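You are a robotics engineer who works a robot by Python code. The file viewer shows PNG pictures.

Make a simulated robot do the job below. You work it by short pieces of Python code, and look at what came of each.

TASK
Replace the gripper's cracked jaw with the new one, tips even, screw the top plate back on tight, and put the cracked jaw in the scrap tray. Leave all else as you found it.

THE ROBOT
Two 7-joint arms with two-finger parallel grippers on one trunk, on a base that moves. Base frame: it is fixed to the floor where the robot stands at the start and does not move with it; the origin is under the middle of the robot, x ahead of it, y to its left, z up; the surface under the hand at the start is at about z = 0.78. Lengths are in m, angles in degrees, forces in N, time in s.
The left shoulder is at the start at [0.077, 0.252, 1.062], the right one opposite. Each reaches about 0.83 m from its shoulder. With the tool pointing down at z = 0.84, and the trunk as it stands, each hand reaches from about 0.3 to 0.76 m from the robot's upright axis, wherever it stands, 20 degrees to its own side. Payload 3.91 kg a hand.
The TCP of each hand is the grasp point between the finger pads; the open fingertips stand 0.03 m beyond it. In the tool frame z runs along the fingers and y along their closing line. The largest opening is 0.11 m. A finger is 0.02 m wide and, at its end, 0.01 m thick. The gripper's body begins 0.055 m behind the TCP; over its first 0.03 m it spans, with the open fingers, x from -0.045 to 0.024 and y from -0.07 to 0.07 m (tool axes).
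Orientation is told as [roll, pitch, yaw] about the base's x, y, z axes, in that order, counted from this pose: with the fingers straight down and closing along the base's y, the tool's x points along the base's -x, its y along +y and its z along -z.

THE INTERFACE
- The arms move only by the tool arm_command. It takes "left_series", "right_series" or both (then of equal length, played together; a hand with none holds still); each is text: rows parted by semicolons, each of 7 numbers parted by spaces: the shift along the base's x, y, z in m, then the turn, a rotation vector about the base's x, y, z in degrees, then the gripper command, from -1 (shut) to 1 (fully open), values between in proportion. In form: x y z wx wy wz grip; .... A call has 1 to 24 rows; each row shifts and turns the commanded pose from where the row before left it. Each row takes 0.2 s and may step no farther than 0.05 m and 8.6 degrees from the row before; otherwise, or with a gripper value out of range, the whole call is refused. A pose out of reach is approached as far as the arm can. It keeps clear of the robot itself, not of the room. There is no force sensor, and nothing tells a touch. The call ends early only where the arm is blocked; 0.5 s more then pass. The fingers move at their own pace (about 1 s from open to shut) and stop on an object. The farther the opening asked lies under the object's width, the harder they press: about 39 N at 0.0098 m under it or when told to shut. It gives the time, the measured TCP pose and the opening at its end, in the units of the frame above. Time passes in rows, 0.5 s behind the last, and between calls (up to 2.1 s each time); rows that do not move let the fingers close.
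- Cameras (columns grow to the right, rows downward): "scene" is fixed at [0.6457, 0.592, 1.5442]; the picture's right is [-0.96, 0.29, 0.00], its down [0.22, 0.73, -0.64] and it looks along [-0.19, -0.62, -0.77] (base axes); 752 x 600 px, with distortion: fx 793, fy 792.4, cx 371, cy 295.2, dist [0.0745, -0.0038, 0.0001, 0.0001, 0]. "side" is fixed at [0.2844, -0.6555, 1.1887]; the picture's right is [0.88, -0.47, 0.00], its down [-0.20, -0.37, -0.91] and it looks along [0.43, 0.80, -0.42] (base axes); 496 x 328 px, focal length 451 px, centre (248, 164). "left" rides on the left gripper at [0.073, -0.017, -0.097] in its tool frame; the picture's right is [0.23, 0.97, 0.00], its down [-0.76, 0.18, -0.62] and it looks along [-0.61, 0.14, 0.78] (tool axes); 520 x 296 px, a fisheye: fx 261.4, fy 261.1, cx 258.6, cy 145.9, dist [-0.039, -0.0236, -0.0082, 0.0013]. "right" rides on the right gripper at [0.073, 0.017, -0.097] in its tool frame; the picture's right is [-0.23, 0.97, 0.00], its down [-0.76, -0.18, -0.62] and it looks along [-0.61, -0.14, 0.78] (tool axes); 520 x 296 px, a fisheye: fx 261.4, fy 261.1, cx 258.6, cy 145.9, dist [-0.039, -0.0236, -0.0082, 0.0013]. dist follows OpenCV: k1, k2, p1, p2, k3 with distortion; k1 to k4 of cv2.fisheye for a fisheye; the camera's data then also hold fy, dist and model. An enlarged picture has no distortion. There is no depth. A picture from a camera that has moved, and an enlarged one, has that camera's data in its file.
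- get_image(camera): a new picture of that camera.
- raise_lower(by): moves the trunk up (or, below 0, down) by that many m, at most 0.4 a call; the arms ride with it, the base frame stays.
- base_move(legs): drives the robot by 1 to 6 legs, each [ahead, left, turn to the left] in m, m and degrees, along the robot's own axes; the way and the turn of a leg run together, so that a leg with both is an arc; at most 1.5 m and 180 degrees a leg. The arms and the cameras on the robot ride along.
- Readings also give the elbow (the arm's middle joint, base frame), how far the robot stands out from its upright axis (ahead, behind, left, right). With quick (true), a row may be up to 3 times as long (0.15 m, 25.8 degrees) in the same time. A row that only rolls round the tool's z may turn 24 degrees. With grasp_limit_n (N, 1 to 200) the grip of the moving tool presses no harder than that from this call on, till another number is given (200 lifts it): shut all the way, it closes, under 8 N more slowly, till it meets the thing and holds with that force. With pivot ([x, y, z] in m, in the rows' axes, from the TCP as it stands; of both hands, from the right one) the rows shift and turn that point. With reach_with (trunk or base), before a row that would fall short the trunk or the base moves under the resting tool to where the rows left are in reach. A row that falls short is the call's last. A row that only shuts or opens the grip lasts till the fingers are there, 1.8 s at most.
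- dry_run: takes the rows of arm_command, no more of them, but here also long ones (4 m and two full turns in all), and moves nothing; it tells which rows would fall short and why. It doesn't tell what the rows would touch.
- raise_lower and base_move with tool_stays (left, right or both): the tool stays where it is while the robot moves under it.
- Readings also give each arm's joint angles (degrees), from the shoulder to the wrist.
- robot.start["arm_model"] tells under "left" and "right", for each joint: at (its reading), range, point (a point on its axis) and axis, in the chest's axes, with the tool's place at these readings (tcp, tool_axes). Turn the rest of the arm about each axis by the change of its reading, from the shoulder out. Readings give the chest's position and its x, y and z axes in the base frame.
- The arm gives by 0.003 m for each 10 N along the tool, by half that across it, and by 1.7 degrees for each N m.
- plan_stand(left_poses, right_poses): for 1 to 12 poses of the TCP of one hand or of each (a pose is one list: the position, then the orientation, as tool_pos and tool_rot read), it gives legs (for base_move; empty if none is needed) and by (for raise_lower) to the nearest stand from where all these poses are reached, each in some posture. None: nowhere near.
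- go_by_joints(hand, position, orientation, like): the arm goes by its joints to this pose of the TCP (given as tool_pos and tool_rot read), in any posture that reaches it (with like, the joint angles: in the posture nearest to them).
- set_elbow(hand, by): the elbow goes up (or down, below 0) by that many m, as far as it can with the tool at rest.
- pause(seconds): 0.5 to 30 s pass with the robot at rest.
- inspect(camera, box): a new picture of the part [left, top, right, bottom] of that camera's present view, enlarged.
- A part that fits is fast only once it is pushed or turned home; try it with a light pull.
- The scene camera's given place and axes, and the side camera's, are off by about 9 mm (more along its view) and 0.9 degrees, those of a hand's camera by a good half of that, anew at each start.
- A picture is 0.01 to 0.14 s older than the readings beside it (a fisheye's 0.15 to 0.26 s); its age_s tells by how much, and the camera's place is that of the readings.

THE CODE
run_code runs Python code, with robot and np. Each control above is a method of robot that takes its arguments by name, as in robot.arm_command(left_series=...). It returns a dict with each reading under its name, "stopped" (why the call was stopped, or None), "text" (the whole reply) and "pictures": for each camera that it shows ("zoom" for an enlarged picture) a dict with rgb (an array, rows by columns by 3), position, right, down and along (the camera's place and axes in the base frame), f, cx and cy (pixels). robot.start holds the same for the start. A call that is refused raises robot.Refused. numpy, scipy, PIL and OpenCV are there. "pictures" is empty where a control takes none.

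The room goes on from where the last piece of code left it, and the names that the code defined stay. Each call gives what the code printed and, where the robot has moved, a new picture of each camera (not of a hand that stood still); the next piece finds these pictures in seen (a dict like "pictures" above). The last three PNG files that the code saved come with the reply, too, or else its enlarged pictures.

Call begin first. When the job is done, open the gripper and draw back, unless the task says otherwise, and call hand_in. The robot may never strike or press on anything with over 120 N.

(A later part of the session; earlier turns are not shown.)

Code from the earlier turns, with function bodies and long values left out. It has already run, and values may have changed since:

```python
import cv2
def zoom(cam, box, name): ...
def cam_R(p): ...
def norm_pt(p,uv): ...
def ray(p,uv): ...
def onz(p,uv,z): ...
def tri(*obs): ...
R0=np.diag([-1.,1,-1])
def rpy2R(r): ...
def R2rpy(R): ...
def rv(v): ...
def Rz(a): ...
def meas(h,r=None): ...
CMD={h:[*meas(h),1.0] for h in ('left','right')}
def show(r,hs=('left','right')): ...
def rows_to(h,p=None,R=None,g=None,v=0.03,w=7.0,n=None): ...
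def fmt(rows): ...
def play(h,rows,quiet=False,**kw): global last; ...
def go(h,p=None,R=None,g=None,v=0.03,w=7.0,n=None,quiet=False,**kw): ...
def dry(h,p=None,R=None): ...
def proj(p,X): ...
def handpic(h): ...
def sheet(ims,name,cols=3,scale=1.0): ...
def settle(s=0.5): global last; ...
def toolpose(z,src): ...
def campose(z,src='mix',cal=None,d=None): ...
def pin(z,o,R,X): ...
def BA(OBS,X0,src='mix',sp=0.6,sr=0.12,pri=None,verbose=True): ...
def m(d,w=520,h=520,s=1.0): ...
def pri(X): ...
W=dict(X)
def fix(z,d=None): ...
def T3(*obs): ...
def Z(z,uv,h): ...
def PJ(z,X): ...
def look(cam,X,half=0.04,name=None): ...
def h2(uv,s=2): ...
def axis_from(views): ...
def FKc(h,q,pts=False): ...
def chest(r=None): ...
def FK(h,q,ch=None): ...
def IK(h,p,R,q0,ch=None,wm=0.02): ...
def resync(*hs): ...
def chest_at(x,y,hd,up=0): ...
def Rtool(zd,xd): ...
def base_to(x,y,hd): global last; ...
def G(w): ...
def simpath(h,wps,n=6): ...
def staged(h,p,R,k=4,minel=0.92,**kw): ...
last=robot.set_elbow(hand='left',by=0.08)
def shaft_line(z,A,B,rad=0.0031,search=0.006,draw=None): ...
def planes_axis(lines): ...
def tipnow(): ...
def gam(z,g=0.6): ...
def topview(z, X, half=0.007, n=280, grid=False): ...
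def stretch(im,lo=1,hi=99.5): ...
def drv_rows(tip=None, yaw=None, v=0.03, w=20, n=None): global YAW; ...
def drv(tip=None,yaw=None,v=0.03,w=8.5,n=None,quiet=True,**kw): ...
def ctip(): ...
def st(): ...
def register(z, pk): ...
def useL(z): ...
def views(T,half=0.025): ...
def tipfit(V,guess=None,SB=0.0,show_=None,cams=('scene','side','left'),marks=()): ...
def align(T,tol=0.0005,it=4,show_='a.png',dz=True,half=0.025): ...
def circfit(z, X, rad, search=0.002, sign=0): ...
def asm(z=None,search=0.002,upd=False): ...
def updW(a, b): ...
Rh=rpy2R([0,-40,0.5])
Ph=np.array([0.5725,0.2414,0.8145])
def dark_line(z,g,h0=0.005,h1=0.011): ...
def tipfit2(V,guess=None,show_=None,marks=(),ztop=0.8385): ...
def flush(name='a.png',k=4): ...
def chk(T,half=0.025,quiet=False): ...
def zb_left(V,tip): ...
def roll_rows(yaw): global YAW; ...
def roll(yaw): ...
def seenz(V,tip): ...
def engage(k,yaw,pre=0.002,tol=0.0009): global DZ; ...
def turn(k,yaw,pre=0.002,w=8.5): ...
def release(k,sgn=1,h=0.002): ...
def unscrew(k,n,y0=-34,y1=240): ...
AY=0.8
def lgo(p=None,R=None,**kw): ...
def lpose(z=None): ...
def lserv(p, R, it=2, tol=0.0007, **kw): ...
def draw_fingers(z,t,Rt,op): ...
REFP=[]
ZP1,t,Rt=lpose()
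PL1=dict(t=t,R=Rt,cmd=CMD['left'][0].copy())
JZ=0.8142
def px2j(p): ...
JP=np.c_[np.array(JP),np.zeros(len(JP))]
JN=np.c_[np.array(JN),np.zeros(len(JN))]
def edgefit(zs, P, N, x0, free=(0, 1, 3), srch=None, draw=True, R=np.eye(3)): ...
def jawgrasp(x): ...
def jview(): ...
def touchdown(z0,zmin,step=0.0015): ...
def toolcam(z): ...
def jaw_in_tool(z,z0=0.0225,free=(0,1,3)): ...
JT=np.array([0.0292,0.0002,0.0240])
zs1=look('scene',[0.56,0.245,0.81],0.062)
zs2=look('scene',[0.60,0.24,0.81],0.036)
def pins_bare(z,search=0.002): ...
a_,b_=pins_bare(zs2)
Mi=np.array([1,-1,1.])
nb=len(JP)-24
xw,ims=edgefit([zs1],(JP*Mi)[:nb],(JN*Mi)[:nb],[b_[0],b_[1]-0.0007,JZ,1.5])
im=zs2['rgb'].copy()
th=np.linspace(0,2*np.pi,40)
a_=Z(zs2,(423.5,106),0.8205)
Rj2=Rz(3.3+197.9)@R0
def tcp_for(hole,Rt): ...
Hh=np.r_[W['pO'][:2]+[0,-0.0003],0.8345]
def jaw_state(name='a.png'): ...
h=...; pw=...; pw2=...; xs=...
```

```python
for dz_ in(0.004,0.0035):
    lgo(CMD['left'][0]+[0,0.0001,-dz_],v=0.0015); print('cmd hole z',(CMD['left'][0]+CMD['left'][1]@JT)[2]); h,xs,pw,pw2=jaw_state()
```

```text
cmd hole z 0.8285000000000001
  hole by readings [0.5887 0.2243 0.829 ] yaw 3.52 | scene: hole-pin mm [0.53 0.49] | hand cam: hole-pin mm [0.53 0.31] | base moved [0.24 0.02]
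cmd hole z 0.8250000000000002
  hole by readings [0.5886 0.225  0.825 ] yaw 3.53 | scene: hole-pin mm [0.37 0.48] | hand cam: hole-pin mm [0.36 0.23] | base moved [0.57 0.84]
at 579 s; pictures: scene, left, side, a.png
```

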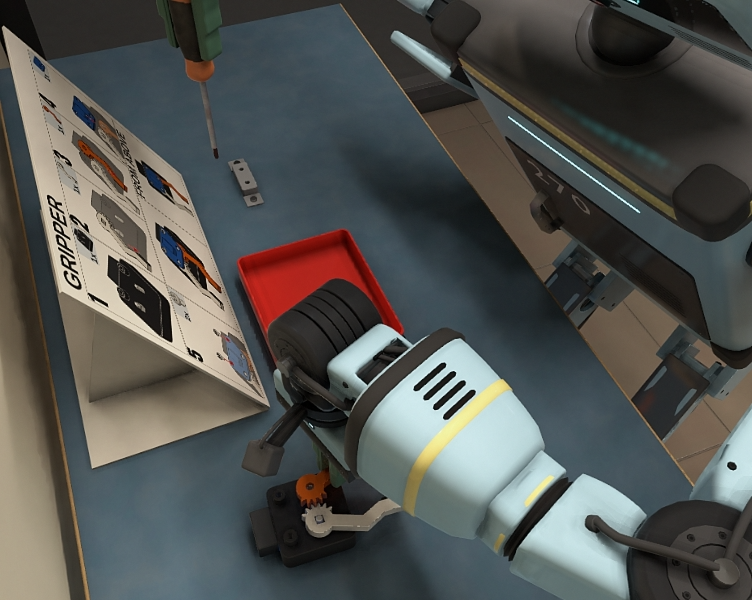

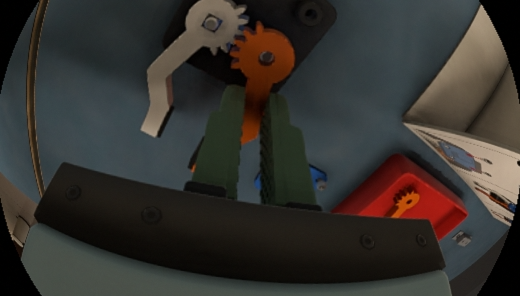

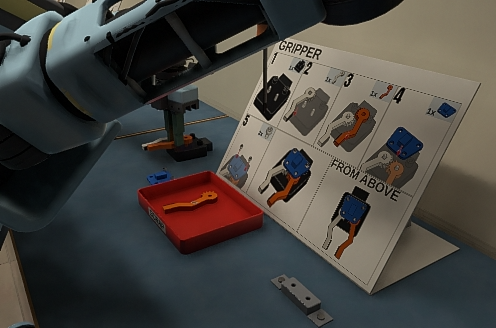

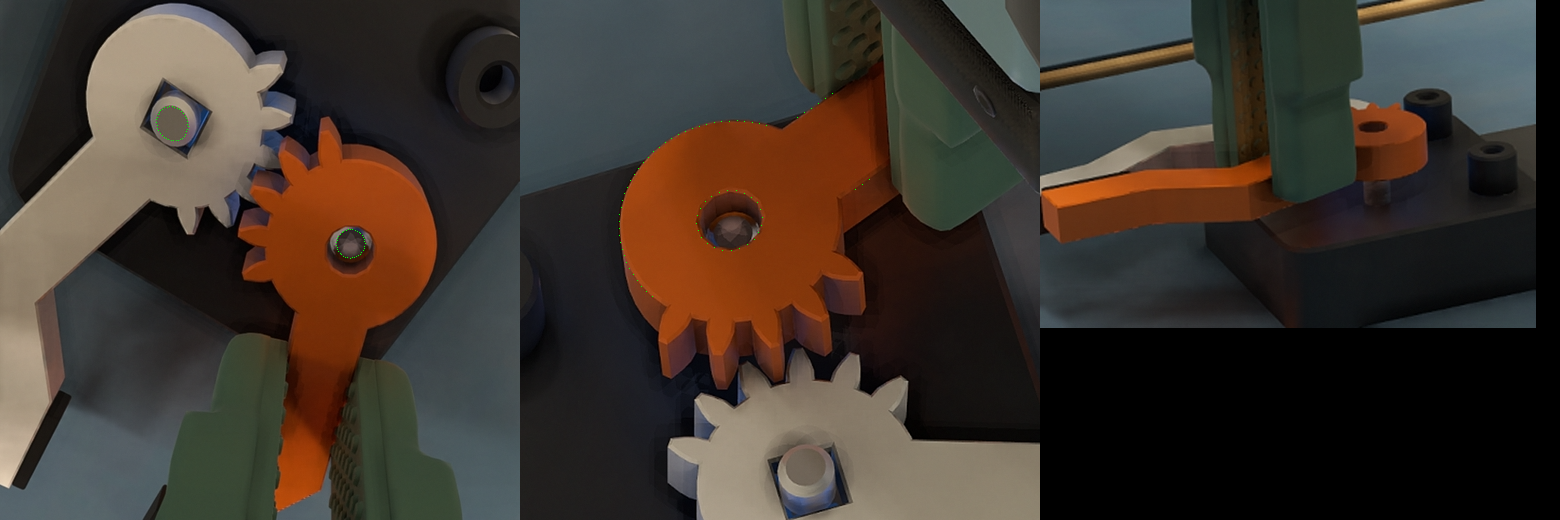

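```python
for dz_ in(0.003,0.004,0.003):
    lgo(CMD['left'][0]+[-0.0001,-0.0001,-dz_],v=0.0015); zc_=(CMD['left'][0]+CMD['left'][1]@JT)[2]; print('cmd hole z',zc_); h,xs,pw,pw2=jaw_state()
    if h[2]-zc_>0.0022: print('held up'); break
```

```text
cmd hole z 0.8220000000000002
  hole by readings [0.5892 0.2235 0.8218] yaw 3.56 | scene: hole-pin mm [ 0.19 -0.32] | hand cam: hole-pin mm [ 0.11 -0.4 ] | base moved [0.58 0.6 ]
cmd hole z 0.8180000000000003
  hole by readings [0.5889 0.2239 0.8181] yaw 3.51 | scene: hole-pin mm [0.32 0.05] | hand cam: hole-pin mm [ 0.34 -0.16] | base moved [ 0.49 -0.09]
cmd hole z 0.8150000000000003
  hole by readings [0.5892 0.2234 0.8165] yaw 3.49 | scene: hole-pin mm [0.55 0.54] | hand cam: hole-pin mm [ 0.7  -0.06] | base moved [ 0.49 -0.1 ]
at 583 s; pictures: scene, left, side, a.png
```

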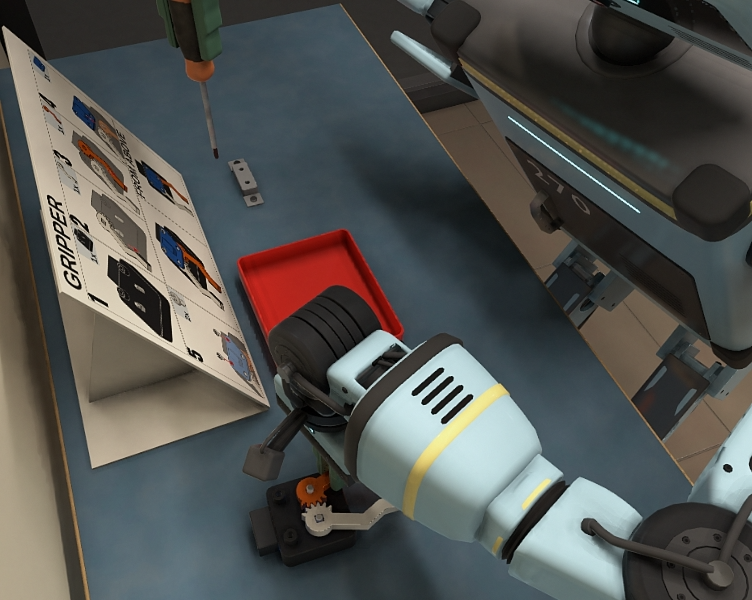

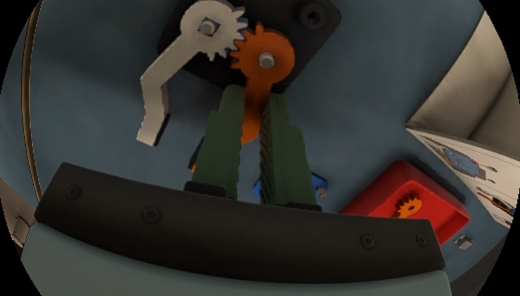

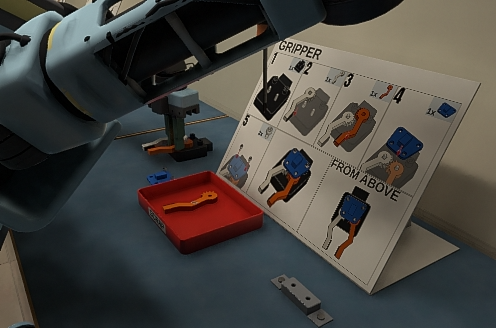

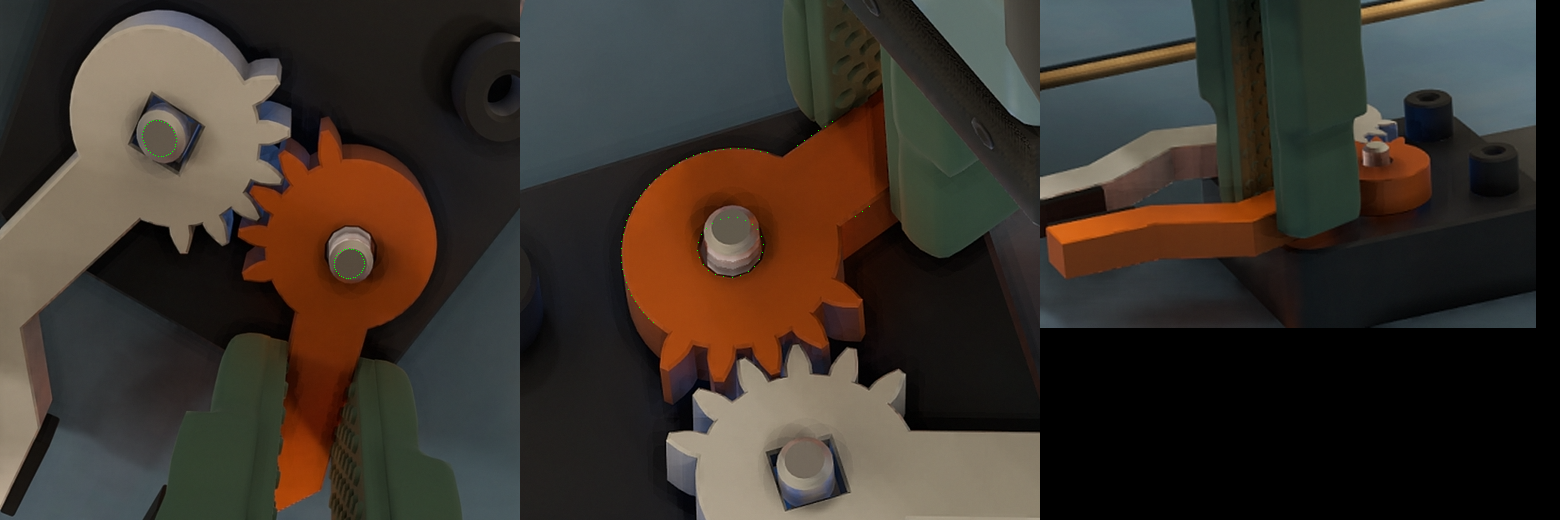

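```python
lgo(CMD['left'][0]+[-0.0003,0,-0.0012],n=2); h,xs,pw,pw2=jaw_state('c.png')
go('left',g=G(0.024),quiet=True); settle(); lgo(CMD['left'][0]+[0,0,0.04],v=0.008)
go('left',[0.48,0.28,0.93],[0,0,-80],w=8,quiet=True); lgo([0.42,0.36,0.95],[0,0,0],w=8)
def survey(name='b.png'):
    zs1=look('scene',[0.558,0.24,0.81],0.066); zd=look('side',[0.56,0.24,0.81],0.05)
    xo_,i1=edgefit([zs1],JP[:nb],JN[:nb],[*W['pO'][:2],JZ,3]); zz=dict(zs1); zz['rgb']=zs1['rgb']
    xw_,i2=edgefit([zs1],(JP*Mi)[:nb],(JN*Mi)[:nb],[W['pW'][0],W['pW'][1]-0.0007,JZ,-1])
    print('  orange',xo_,'white',xw_)
    tv=topview(zs1,[0.565,0.24,JZ],0.075,900); sheet([tv,cv2.resize(zd['rgb'],None,fx=1.3,fy=1.3)],name); return zs1,xo_,xw_
zs1,xo_,xw_=survey()
```

```text
hole by readings [0.5882 0.2232 0.8146] yaw 3.52 | scene: hole-pin mm [-0.07  0.27] | hand cam: hole-pin mm [0.02 0.  ] | base moved [ 0.39 -0.04]
  orange [0.589  0.2233 0.8142 2.7257] white [ 0.5881  0.2545  0.8142 -2.1769]
at 593 s; pictures: scene, left, side, c.png, b.png
```

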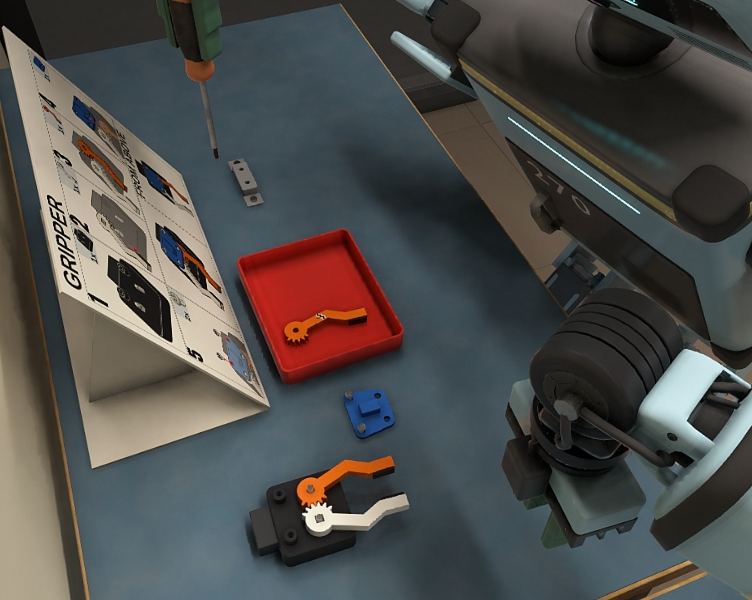

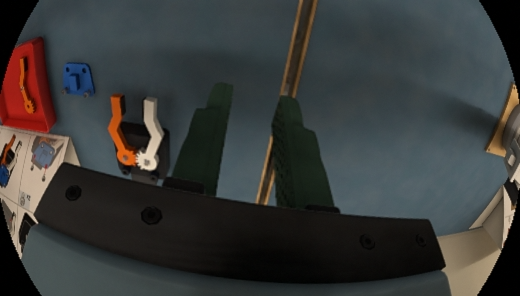

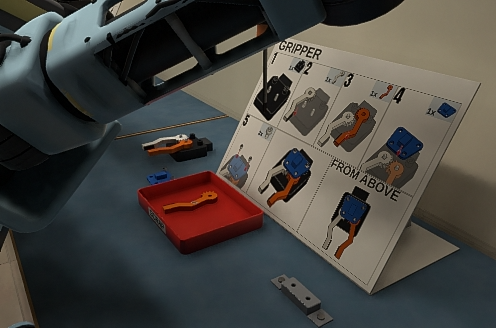

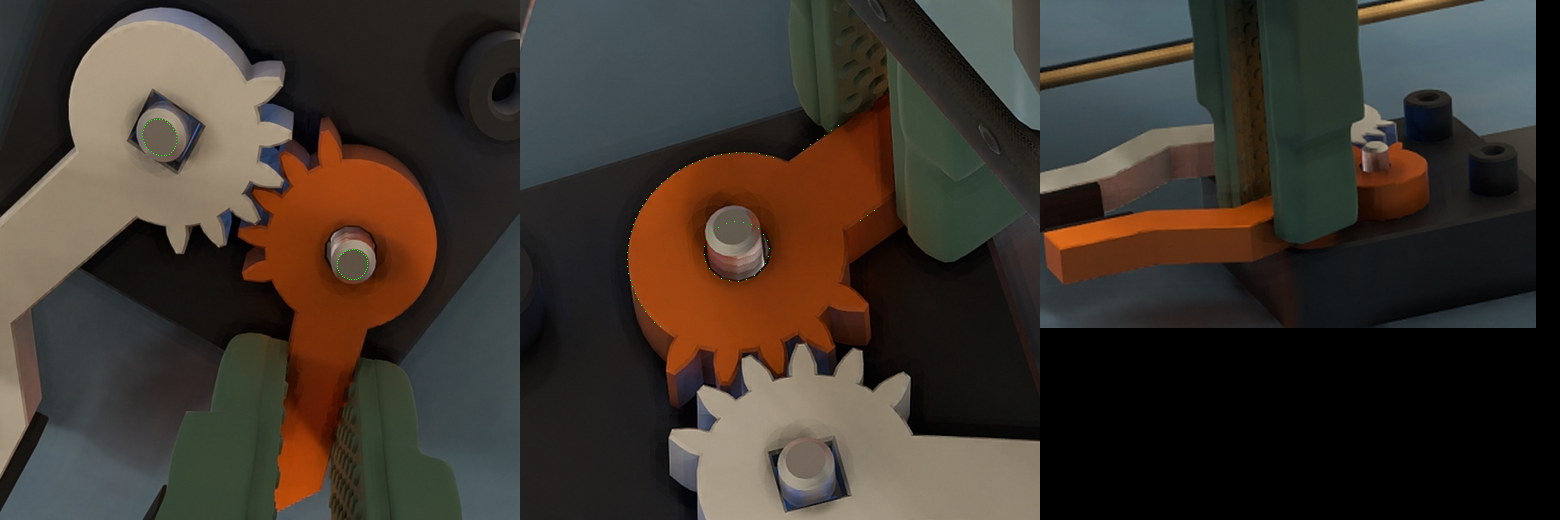

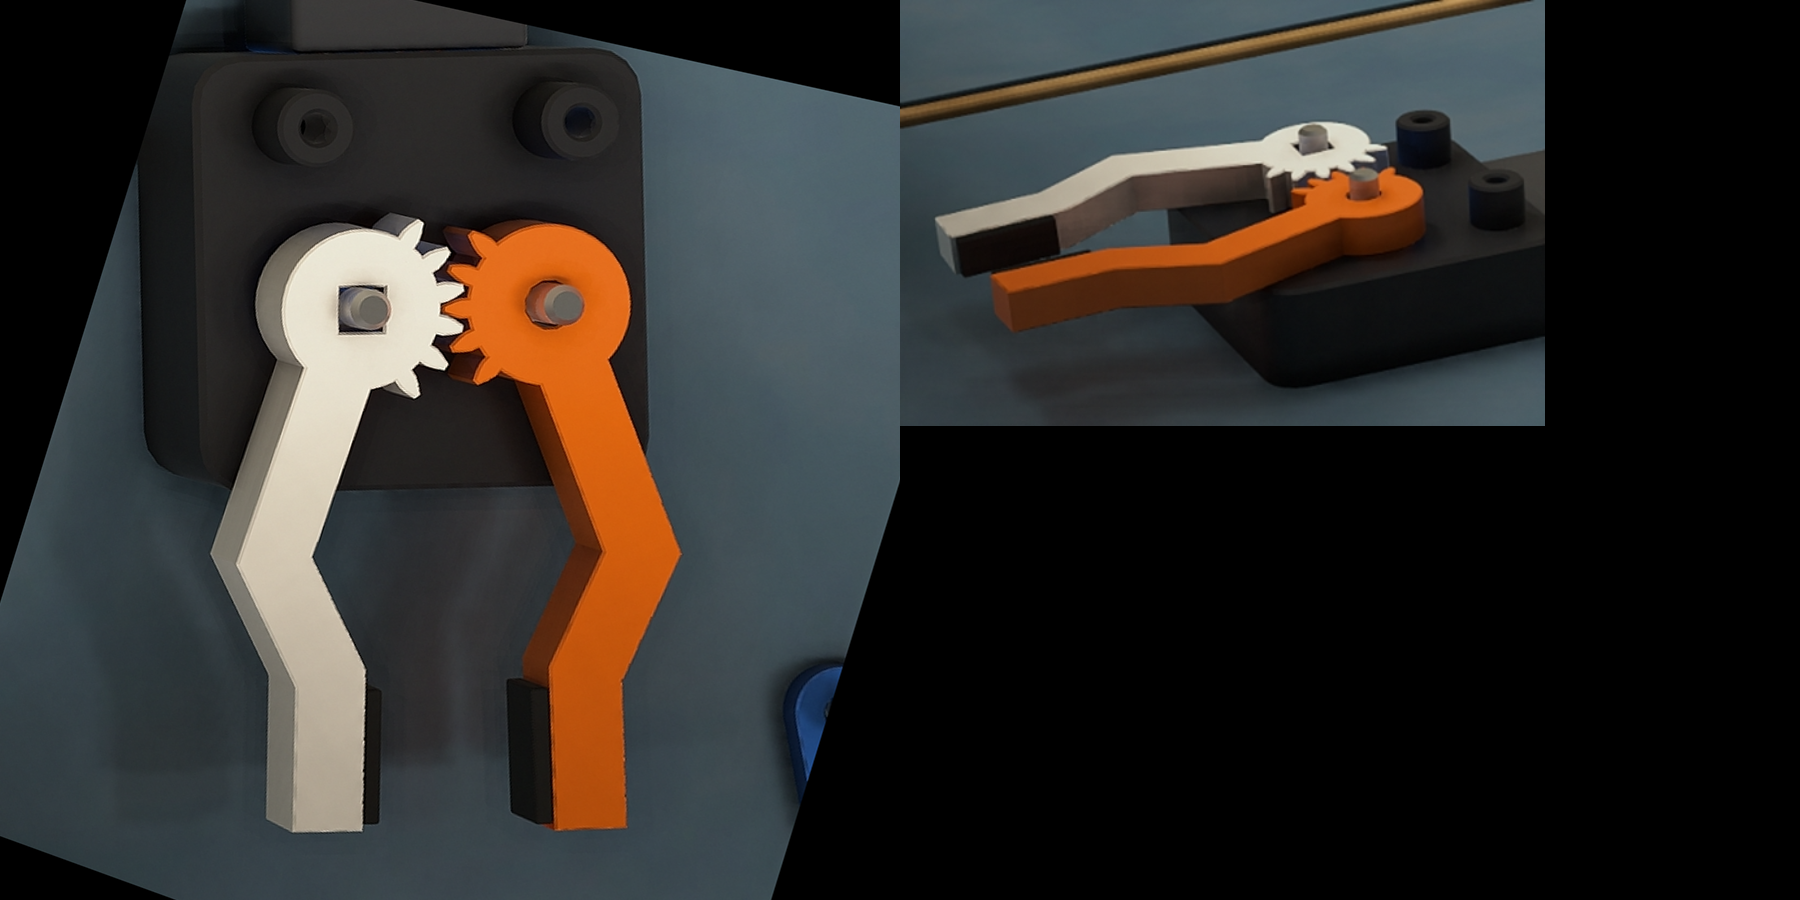

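```python
zs2=look('scene',[0.60,0.24,0.81],0.036)
a_,b_=pins_bare(zs2,0.0008)
bR=circfit(zs2,np.r_[W['sR'][:2],0.815],0.0031,0.0015); bL=circfit(zs2,np.r_[W['sL'][:2],0.815],0.0031,0.0015); print(bR,bL)
im=zs2['rgb'].copy(); th=np.linspace(0,2*np.pi,40)
for c,r_ in((a_,0.0023),(b_,0.0023),(bR[0],0.0031),(bL[0],0.0031)):
    for u in PJ(zs2,c+r_*np.c_[np.cos(th),np.sin(th),0*th]): im[int(round(u[1])),int(round(u[0]))]=(0,255,0)
Rp=rpy2R([0,0,AY])
lgo([0.50,0.135,0.88],Rp,g=G(0.024),v=0.025)
z=lserv(PL1['t']+[0,0,0.014],Rp,v=0.012,it=1)
lgo(PL1['t']+[0,0,0.0015],Rp,v=0.004); z,t,Rt=lpose(); print(t-PL1['t'])
sheet([im,z,ZP1],'a.png',cols=3,scale=0.8)
```

```text
pO [0.5895 0.2237 0.8205] [ 0.47 -0.05] 24
   pW [0.5888 0.2558 0.8205] [0.34 0.  ] 36
   yaw 1.41 d 0.03211831021065409
(array([0.6194, 0.2183, 0.815 ]), np.float64(12.29982204322748)) (array([0.6185, 0.2623, 0.815 ]), np.float64(13.869716428155002))
   left err mm [-1.3  0.6  1. ] deg [-0.15 -0.21 -0.13]
   left err mm [-0.6 -0.6 -0.4] deg [-0.13 -0.16 -0.18]
[ 0.0013 -0.0006  0.0021]
at 600 s; pictures: scene, left, side, a.png
```

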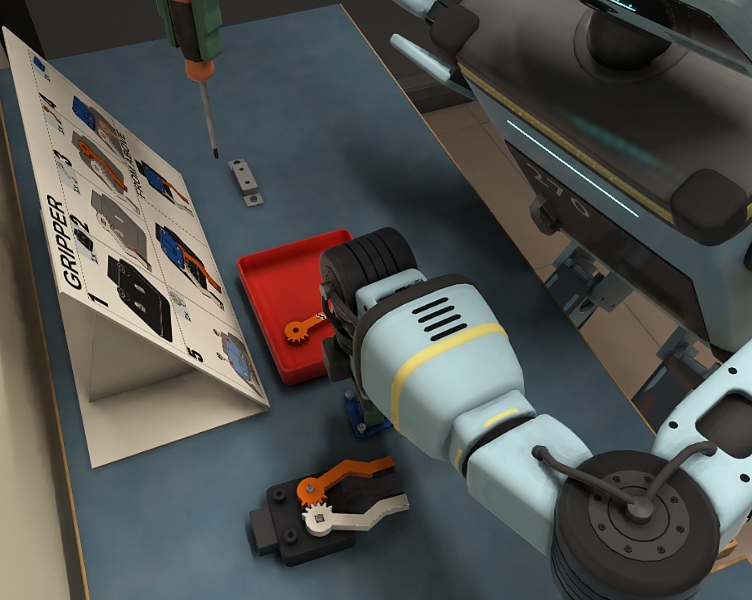

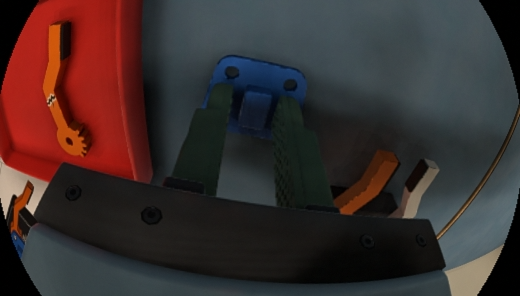

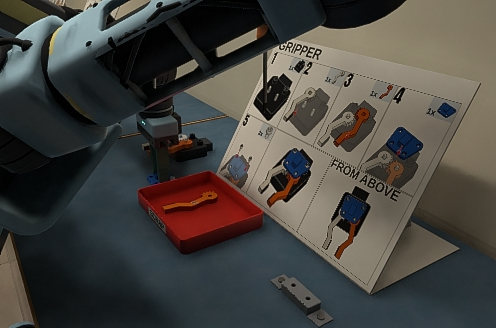

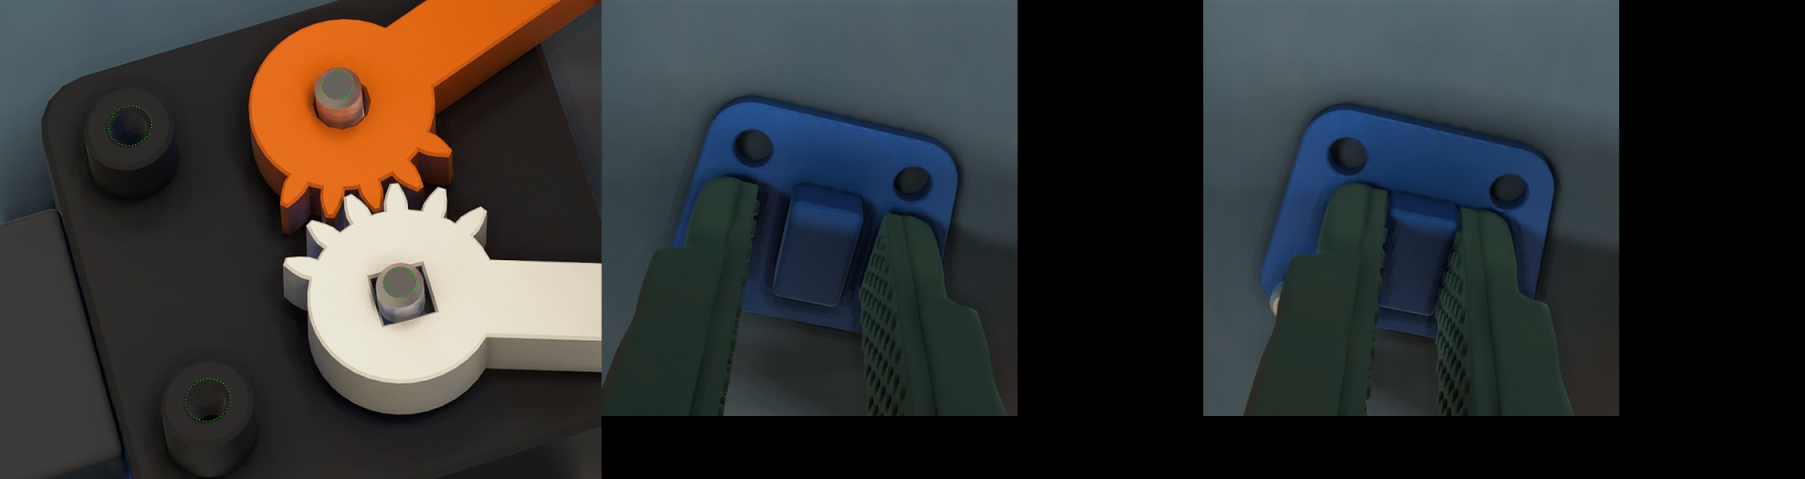

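```python
updW(a_,b_); W['pO']=a_.copy(); W['pW']=b_.copy(); W['sR'][:2]=bR[0][:2]; W['sL'][:2]=bL[0][:2]
lgo(CMD['left'][0]+[-0.001,0.0005,-0.0016],n=2); z,t,Rt=lpose(); print(t-PL1['t'])
go('left',g=-1,grasp_limit_n=10,quiet=True); settle(1.0); go('left',g=-1,grasp_limit_n=30,n=3,quiet=True); settle(); show(last,('left',))
z,tg,Rt=lpose(); print(tg-PL1['t'])
lgo(CMD['left'][0]+[0,0,0.008],v=0.002); lgo(CMD['left'][0]+[0,0,0.04],v=0.008); ZP2,t,Rt=lpose()
def plate_in_tool(z,zt):
    q=toolcam(z); out=[]; im=z['rgb'].copy()
    for s in(-1,1):
        c,sc_=circfit(q,[0.0135,0.016*s,zt],0.0038,0.003); out.append(c)
        for u in PJ(q,c+0.0038*np.c_[np.cos(th),np.sin(th),0*th]): im[int(round(u[1])),int(round(u[0]))]=(0,255,0)
    print(out,np.linalg.norm(out[0]-out[1]).round(4),np.degrees(np.arctan2(*(out[1]-out[0])[:2])).round(2)); return out,im
h0,i0=plate_in_tool(REFP[2][0],0.0300); h2_,i2=plate_in_tool(ZP2,0.0300+(tg[2]-PL1['t'][2]))
sheet([i0,i2,look('side',t+[0,0,-0.03],0.035)],'a.png')
```

```text
[0.     0.0004 0.0005]
  left [0.5006, 0.1356, 0.8167] [0.1, 0.2, 0.7] open 0.0131 q [117.7, 11.3, -93.7, 108.8, 84.0, -87.3, 79.9] cmd [0.499 0.136 0.816] [0.  0.  0.8]
[0.0005 0.0001 0.0006]
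[array([ 0.0139, -0.0162,  0.03  ]), array([0.0141, 0.0161, 0.03  ])] 0.0323 0.38
[array([ 0.014 , -0.0161,  0.0306]), array([0.0139, 0.0162, 0.0306])] 0.0323 -0.18
at 608 s; pictures: scene, left, side, a.png
```

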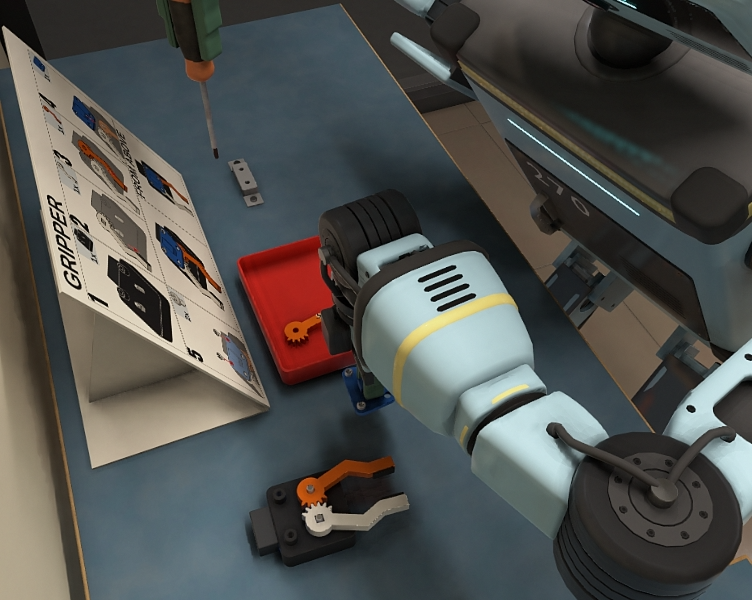

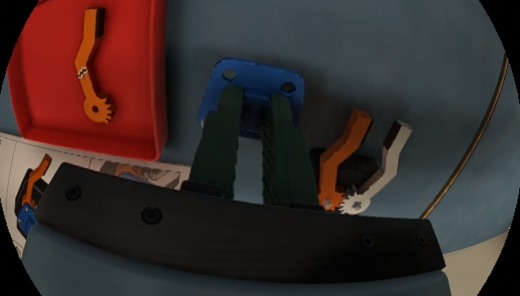

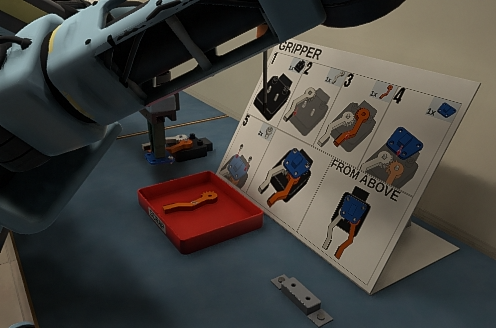

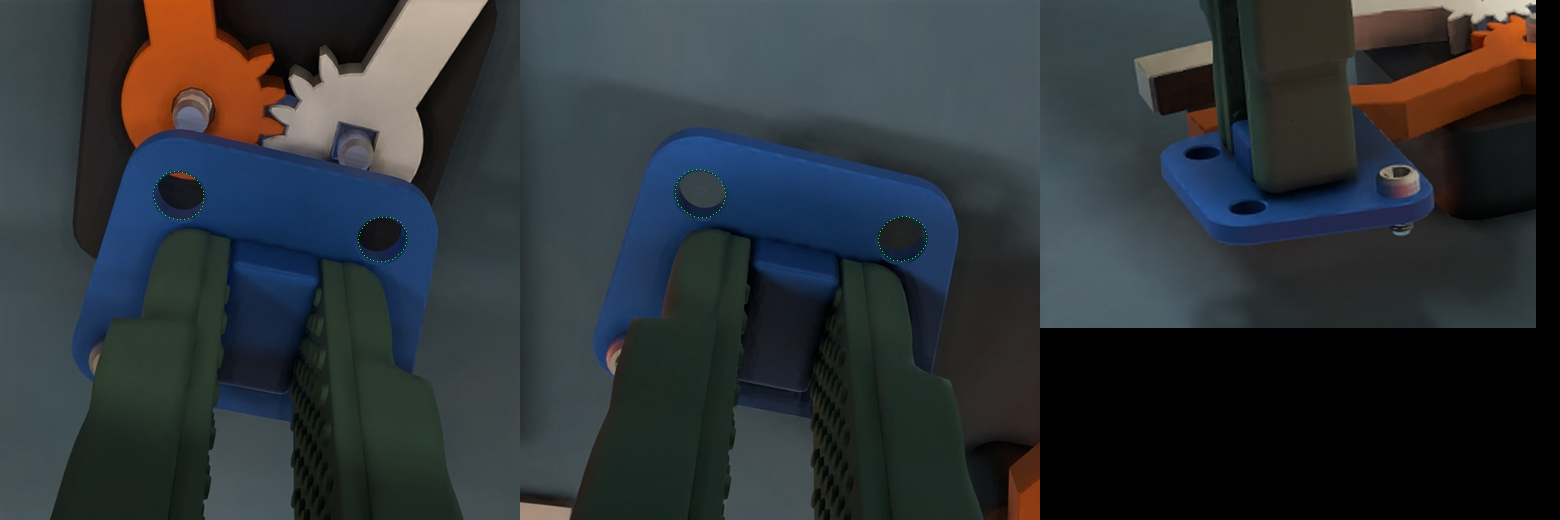

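```python
HT=np.array([0.01395,0.0,0.0305]); Rp=rpy2R([-0.1,-0.1,1.3])
PM=(W['pO']+W['pW'])/2
def ptcp(h): return np.r_[PM[:2],0.8202+h]-Rp@HT
lgo([0.52,0.15,0.895],Rp,v=0.015); lgo(ptcp(0.04),v=0.015)
kj=(JP[:,0]<-0.003)&(JP[:,0]>-0.035)&(np.arange(len(JP))<nb)
JOFF={}
def plate_state(name='a.png',pins=False):
    t,Rt=meas('left'); z=look('left',t+Rt@[0.022,0,0.04],0.042); t,Rt=toolpose(z,'mix'); hm=t+Rt@HT
    a,i1=edgefit([z],JP[kj],JN[kj],xo_,free=(0,1)); b,i2=edgefit([z],(JP*Mi)[kj],(JN*Mi)[kj],xw_,free=(0,1))
    im=np.where((i2[0]==(0,255,0)).all(2)[...,None],i2[0],i1[0])
    if pins:
        pa=circfit(z,W['pO']+(a-xo_)[:3],0.0023,0.0012)[0]; pb=circfit(z,W['pW']+(b-xw_)[:3],0.0023,0.0012)[0]
        JOFF['o']=pa[:2]-a[:2]; JOFF['w']=pb[:2]-b[:2]; print('  pin-jaw',JOFF)
    pa=np.r_[a[:2]+JOFF['o'],0.8205]; pb=np.r_[b[:2]+JOFF['w'],0.8205]
    for c in(pa,pb):
        for u in PJ(z,c+0.0023*np.c_[np.cos(th),np.sin(th),0*th]): im[int(round(u[1])),int(round(u[0]))]=(255,255,0)
    e=hm-(pa+pb)/2; dy=R2rpy(Rt)[2]-0.1-np.degrees(np.arctan2(-(pb-pa)[0],(pb-pa)[1]))
    print('  holes - pins mm',(e*1e3).round(2),'yaw diff',round(dy,2),'rot',R2rpy(Rt).round(2),'cmd h',round((CMD['left'][0]-ptcp(0))[2]*1e3,1))
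    zc=look('scene',[0.603,0.25,0.822],0.036); zd=look('side',[0.603,0.235,0.82],0.03)
    sheet([im,zc['rgb'][40:560,116:636],cv2.resize(zd['rgb'][:,60:436],None,fx=1.38,fy=1.38)],name); return e,dy
e,dy=plate_state(pins=True)
```

```text
pin-jaw {'o': array([-0.,  0.]), 'w': array([0.0014, 0.0005])}
  holes - pins mm [ 0.31  1.21 39.26] yaw diff 0.1 rot [-0.05 -0.19  1.18] cmd h 40.0
at 613 s; pictures: scene, left, side, a.png
```

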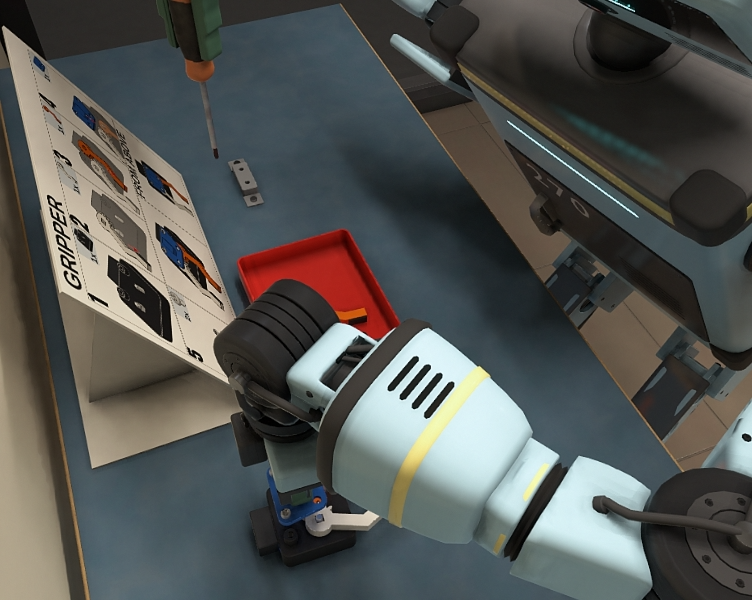

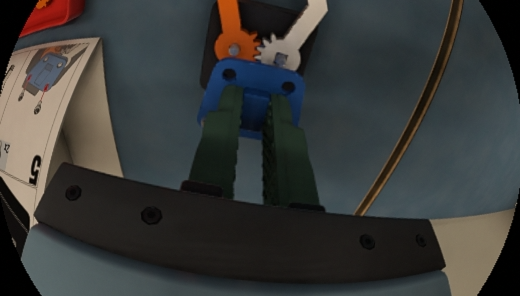

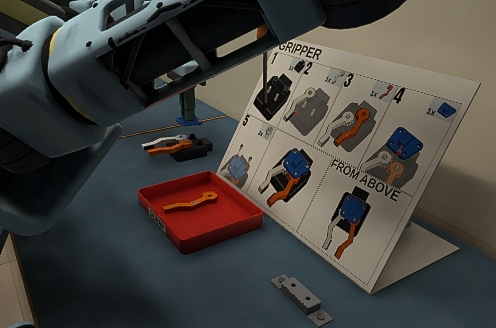

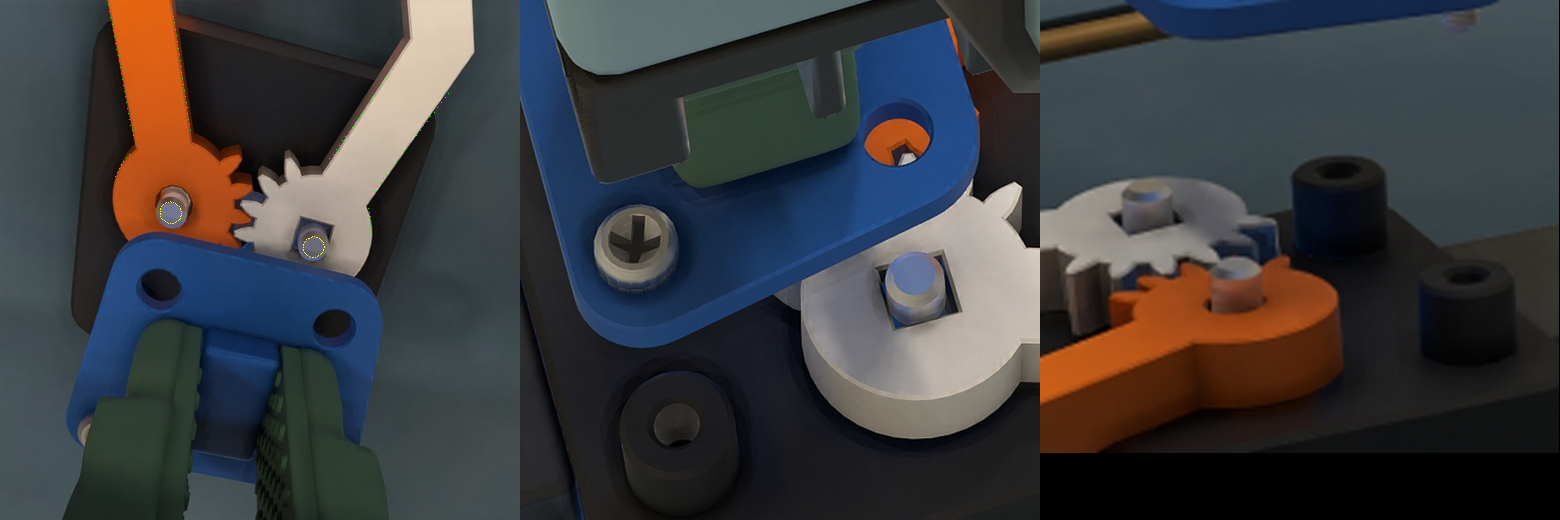

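```python
JOFF['w']=np.array([0.0008,0.0005]); JOFF['o']=np.array([0.0002,0.0])
lgo(ptcp(0.015)+[-0.0004,-0.001,0],v=0.007); lgo(ptcp(0.008)+[-0.0004,-0.001,0],v=0.003); e,dy=plate_state()
for i in range(3):
    if np.linalg.norm(e[:2])<0.0006: break
    lgo(CMD['left'][0]-0.7*e*[1,1,0],n=1); e,dy=plate_state()
```

```text
holes - pins mm [ 0.02 -0.49  9.16] yaw diff -1.39 rot [-0.06 -0.19  1.15] cmd h 8.0
at 616 s; pictures: scene, left, side, a.png
```

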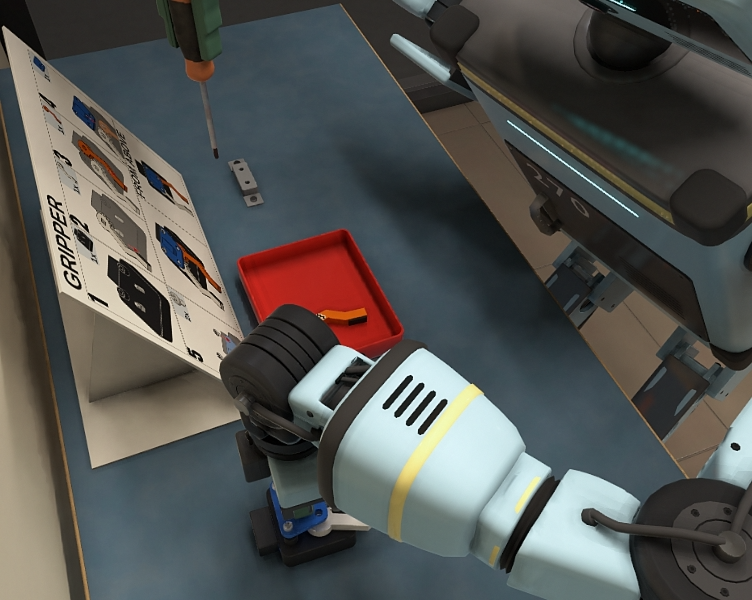

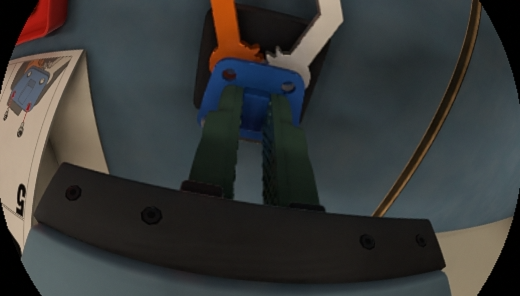

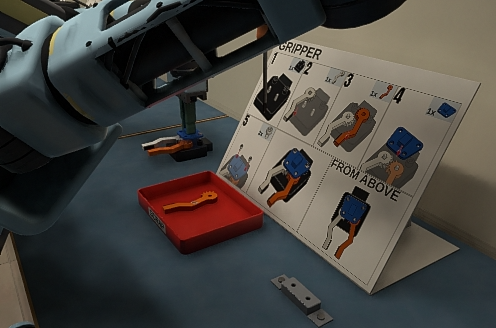

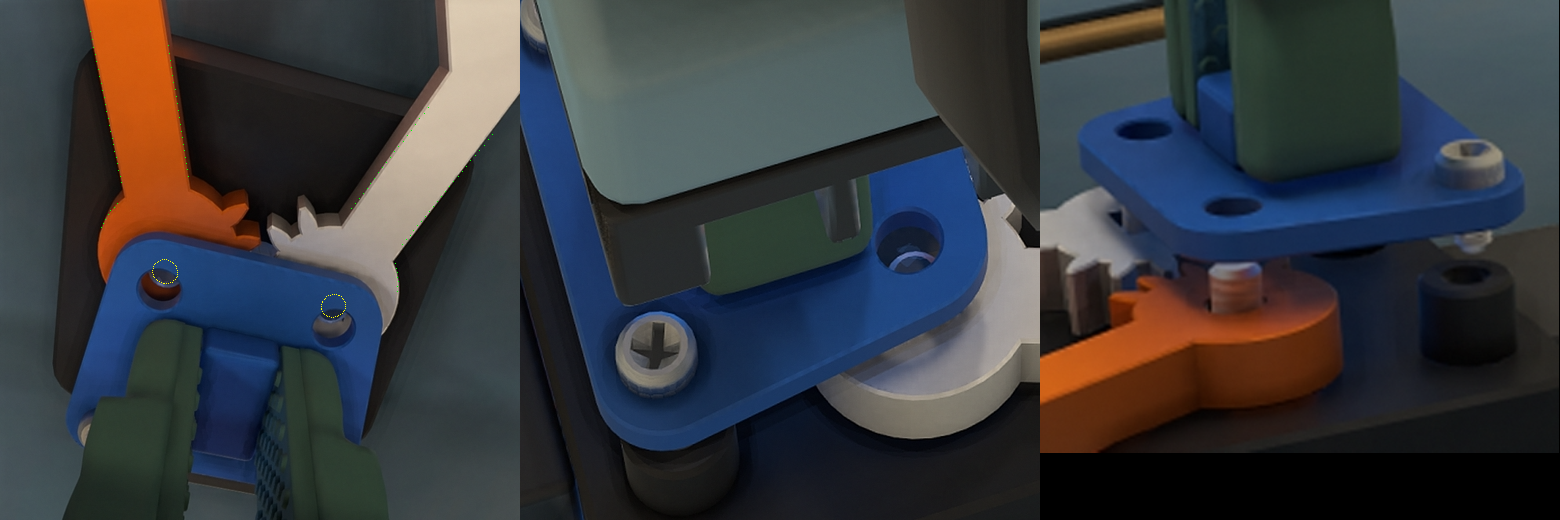

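```python
lgo(CMD['left'][0]+[0,0.0002,-0.0045],v=0.0012); e,dy=plate_state('b.png')
if e[2]<0.0055:
    lgo(CMD['left'][0]+[0,0,-0.003],v=0.001); e,dy=plate_state()
```

```text
holes - pins mm [0.62 0.33 3.43] yaw diff -1.13 rot [ 0.05 -0.19  1.16] cmd h 3.5
  holes - pins mm [-0.16 -0.1   1.82] yaw diff -0.91 rot [-0.06 -0.25  1.14] cmd h 0.5
at 619 s; pictures: scene, left, side, b.png, a.png
```

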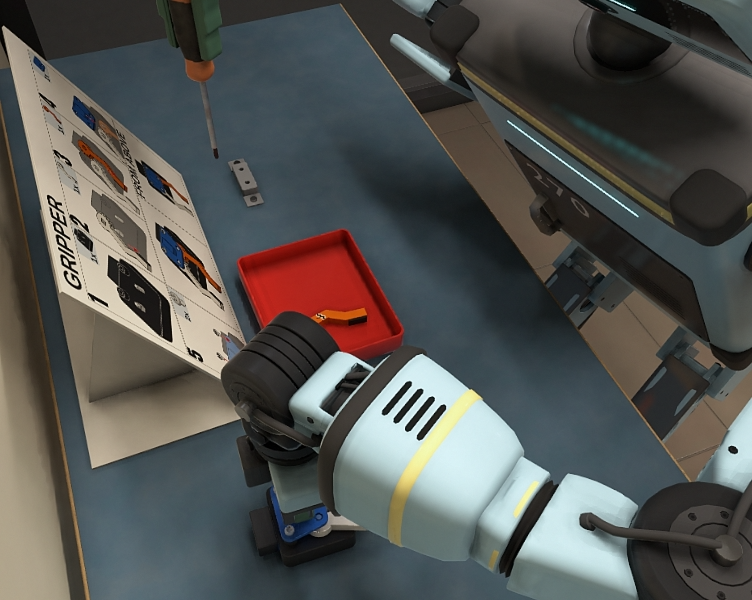

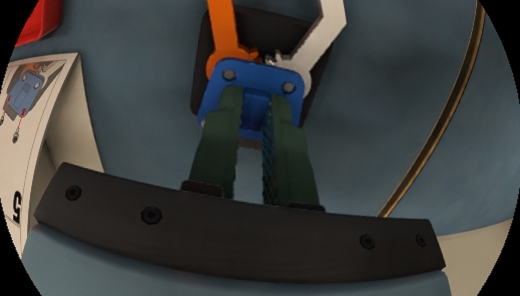

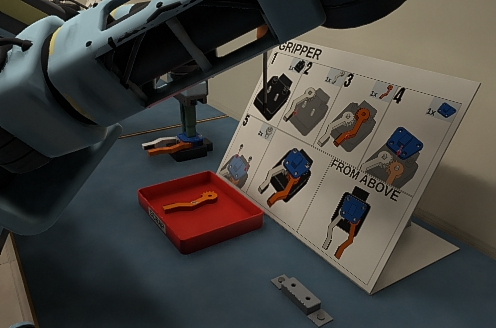

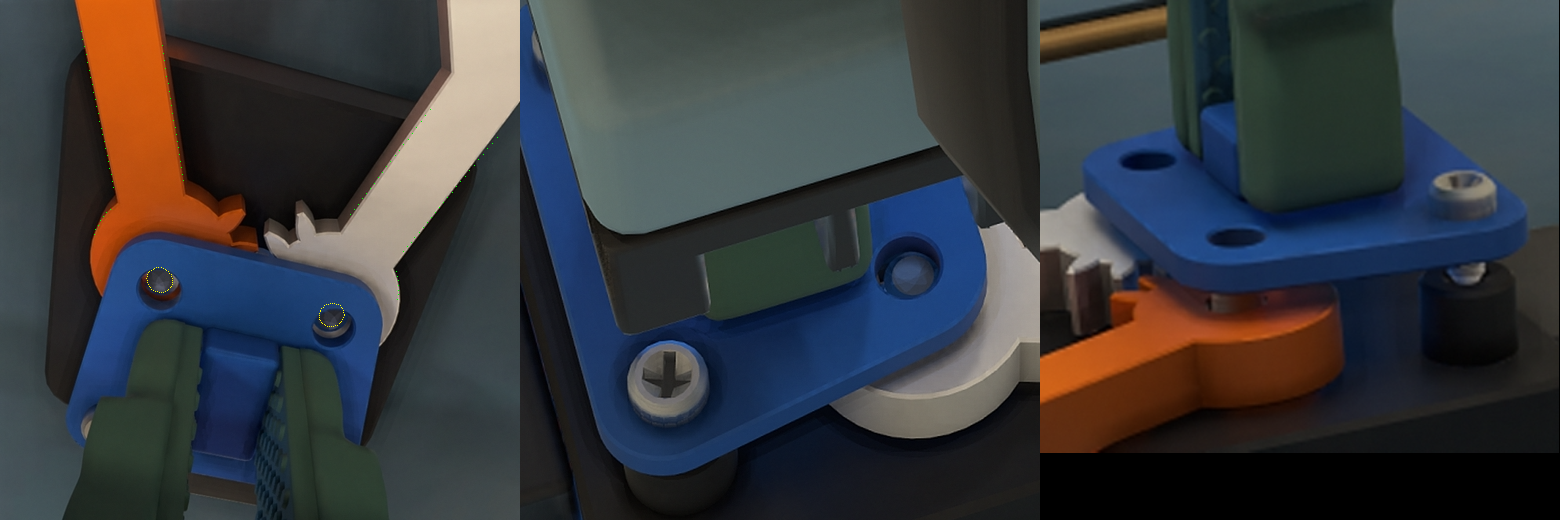

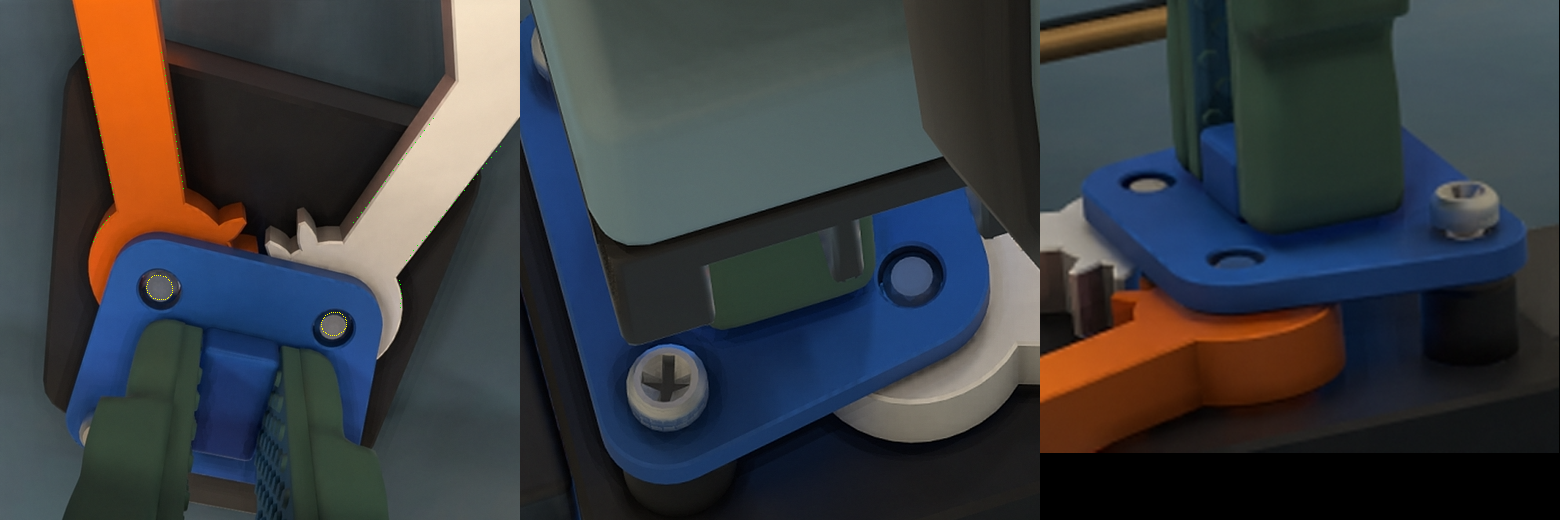

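```python
lgo(CMD['left'][0]+[0,0,-0.0012],n=1); e,dy=plate_state('b.png')
lgo(CMD['left'][0]+[0,0,-0.001],n=1); e,dy=plate_state('b.png')
lgo(CMD['left'][0]+[0,0,0.0007],n=1)
go('left',g=G(0.022),quiet=True); settle(); lgo(CMD['left'][0]+[0,0,0.04],v=0.008)
staged('left',Ph-Rh[:,2]*0.075,Rh,2,minel=0.9,g=G(0.10))
z3,a_,b_=asm(); print(updW(a_,b_)); z2=look('side',[0.60,0.24,0.815],0.032); sheet([z3,z2],'a.png')
```

```text
holes - pins mm [-0.    0.09  0.04] yaw diff -0.79 rot [-0.03 -0.21  1.21] cmd h -0.7
  holes - pins mm [ 0.    0.04 -0.33] yaw diff -0.78 rot [ 0.04 -0.29  1.2 ] cmd h -1.7
   [123.6, 28.5, -90.0, 116.1, 71.9, -83.3, 71.2] [0.3614, 0.516, 1.0587]
   [119.6, 34.4, -94.8, 136.0, 43.6, -84.1, 86.9] [0.3353, 0.5381, 1.0342]
  left [0.5236, 0.2401, 0.8721] [0.3, -39.7, 0.4] open 0.0999 q [119.6, 34.4, -94.7, 135.9, 43.8, -84.1, 86.8] cmd [0.5243 0.241  0.872 ] [  0.  -40.    0.5]
  pins moved mm [0.28 0.08] [ 0.27 -0.16] yaw 1.43 d 31.88 20 15
3.342741847108197
at 627 s; pictures: scene, left, side, b.png, a.png
```

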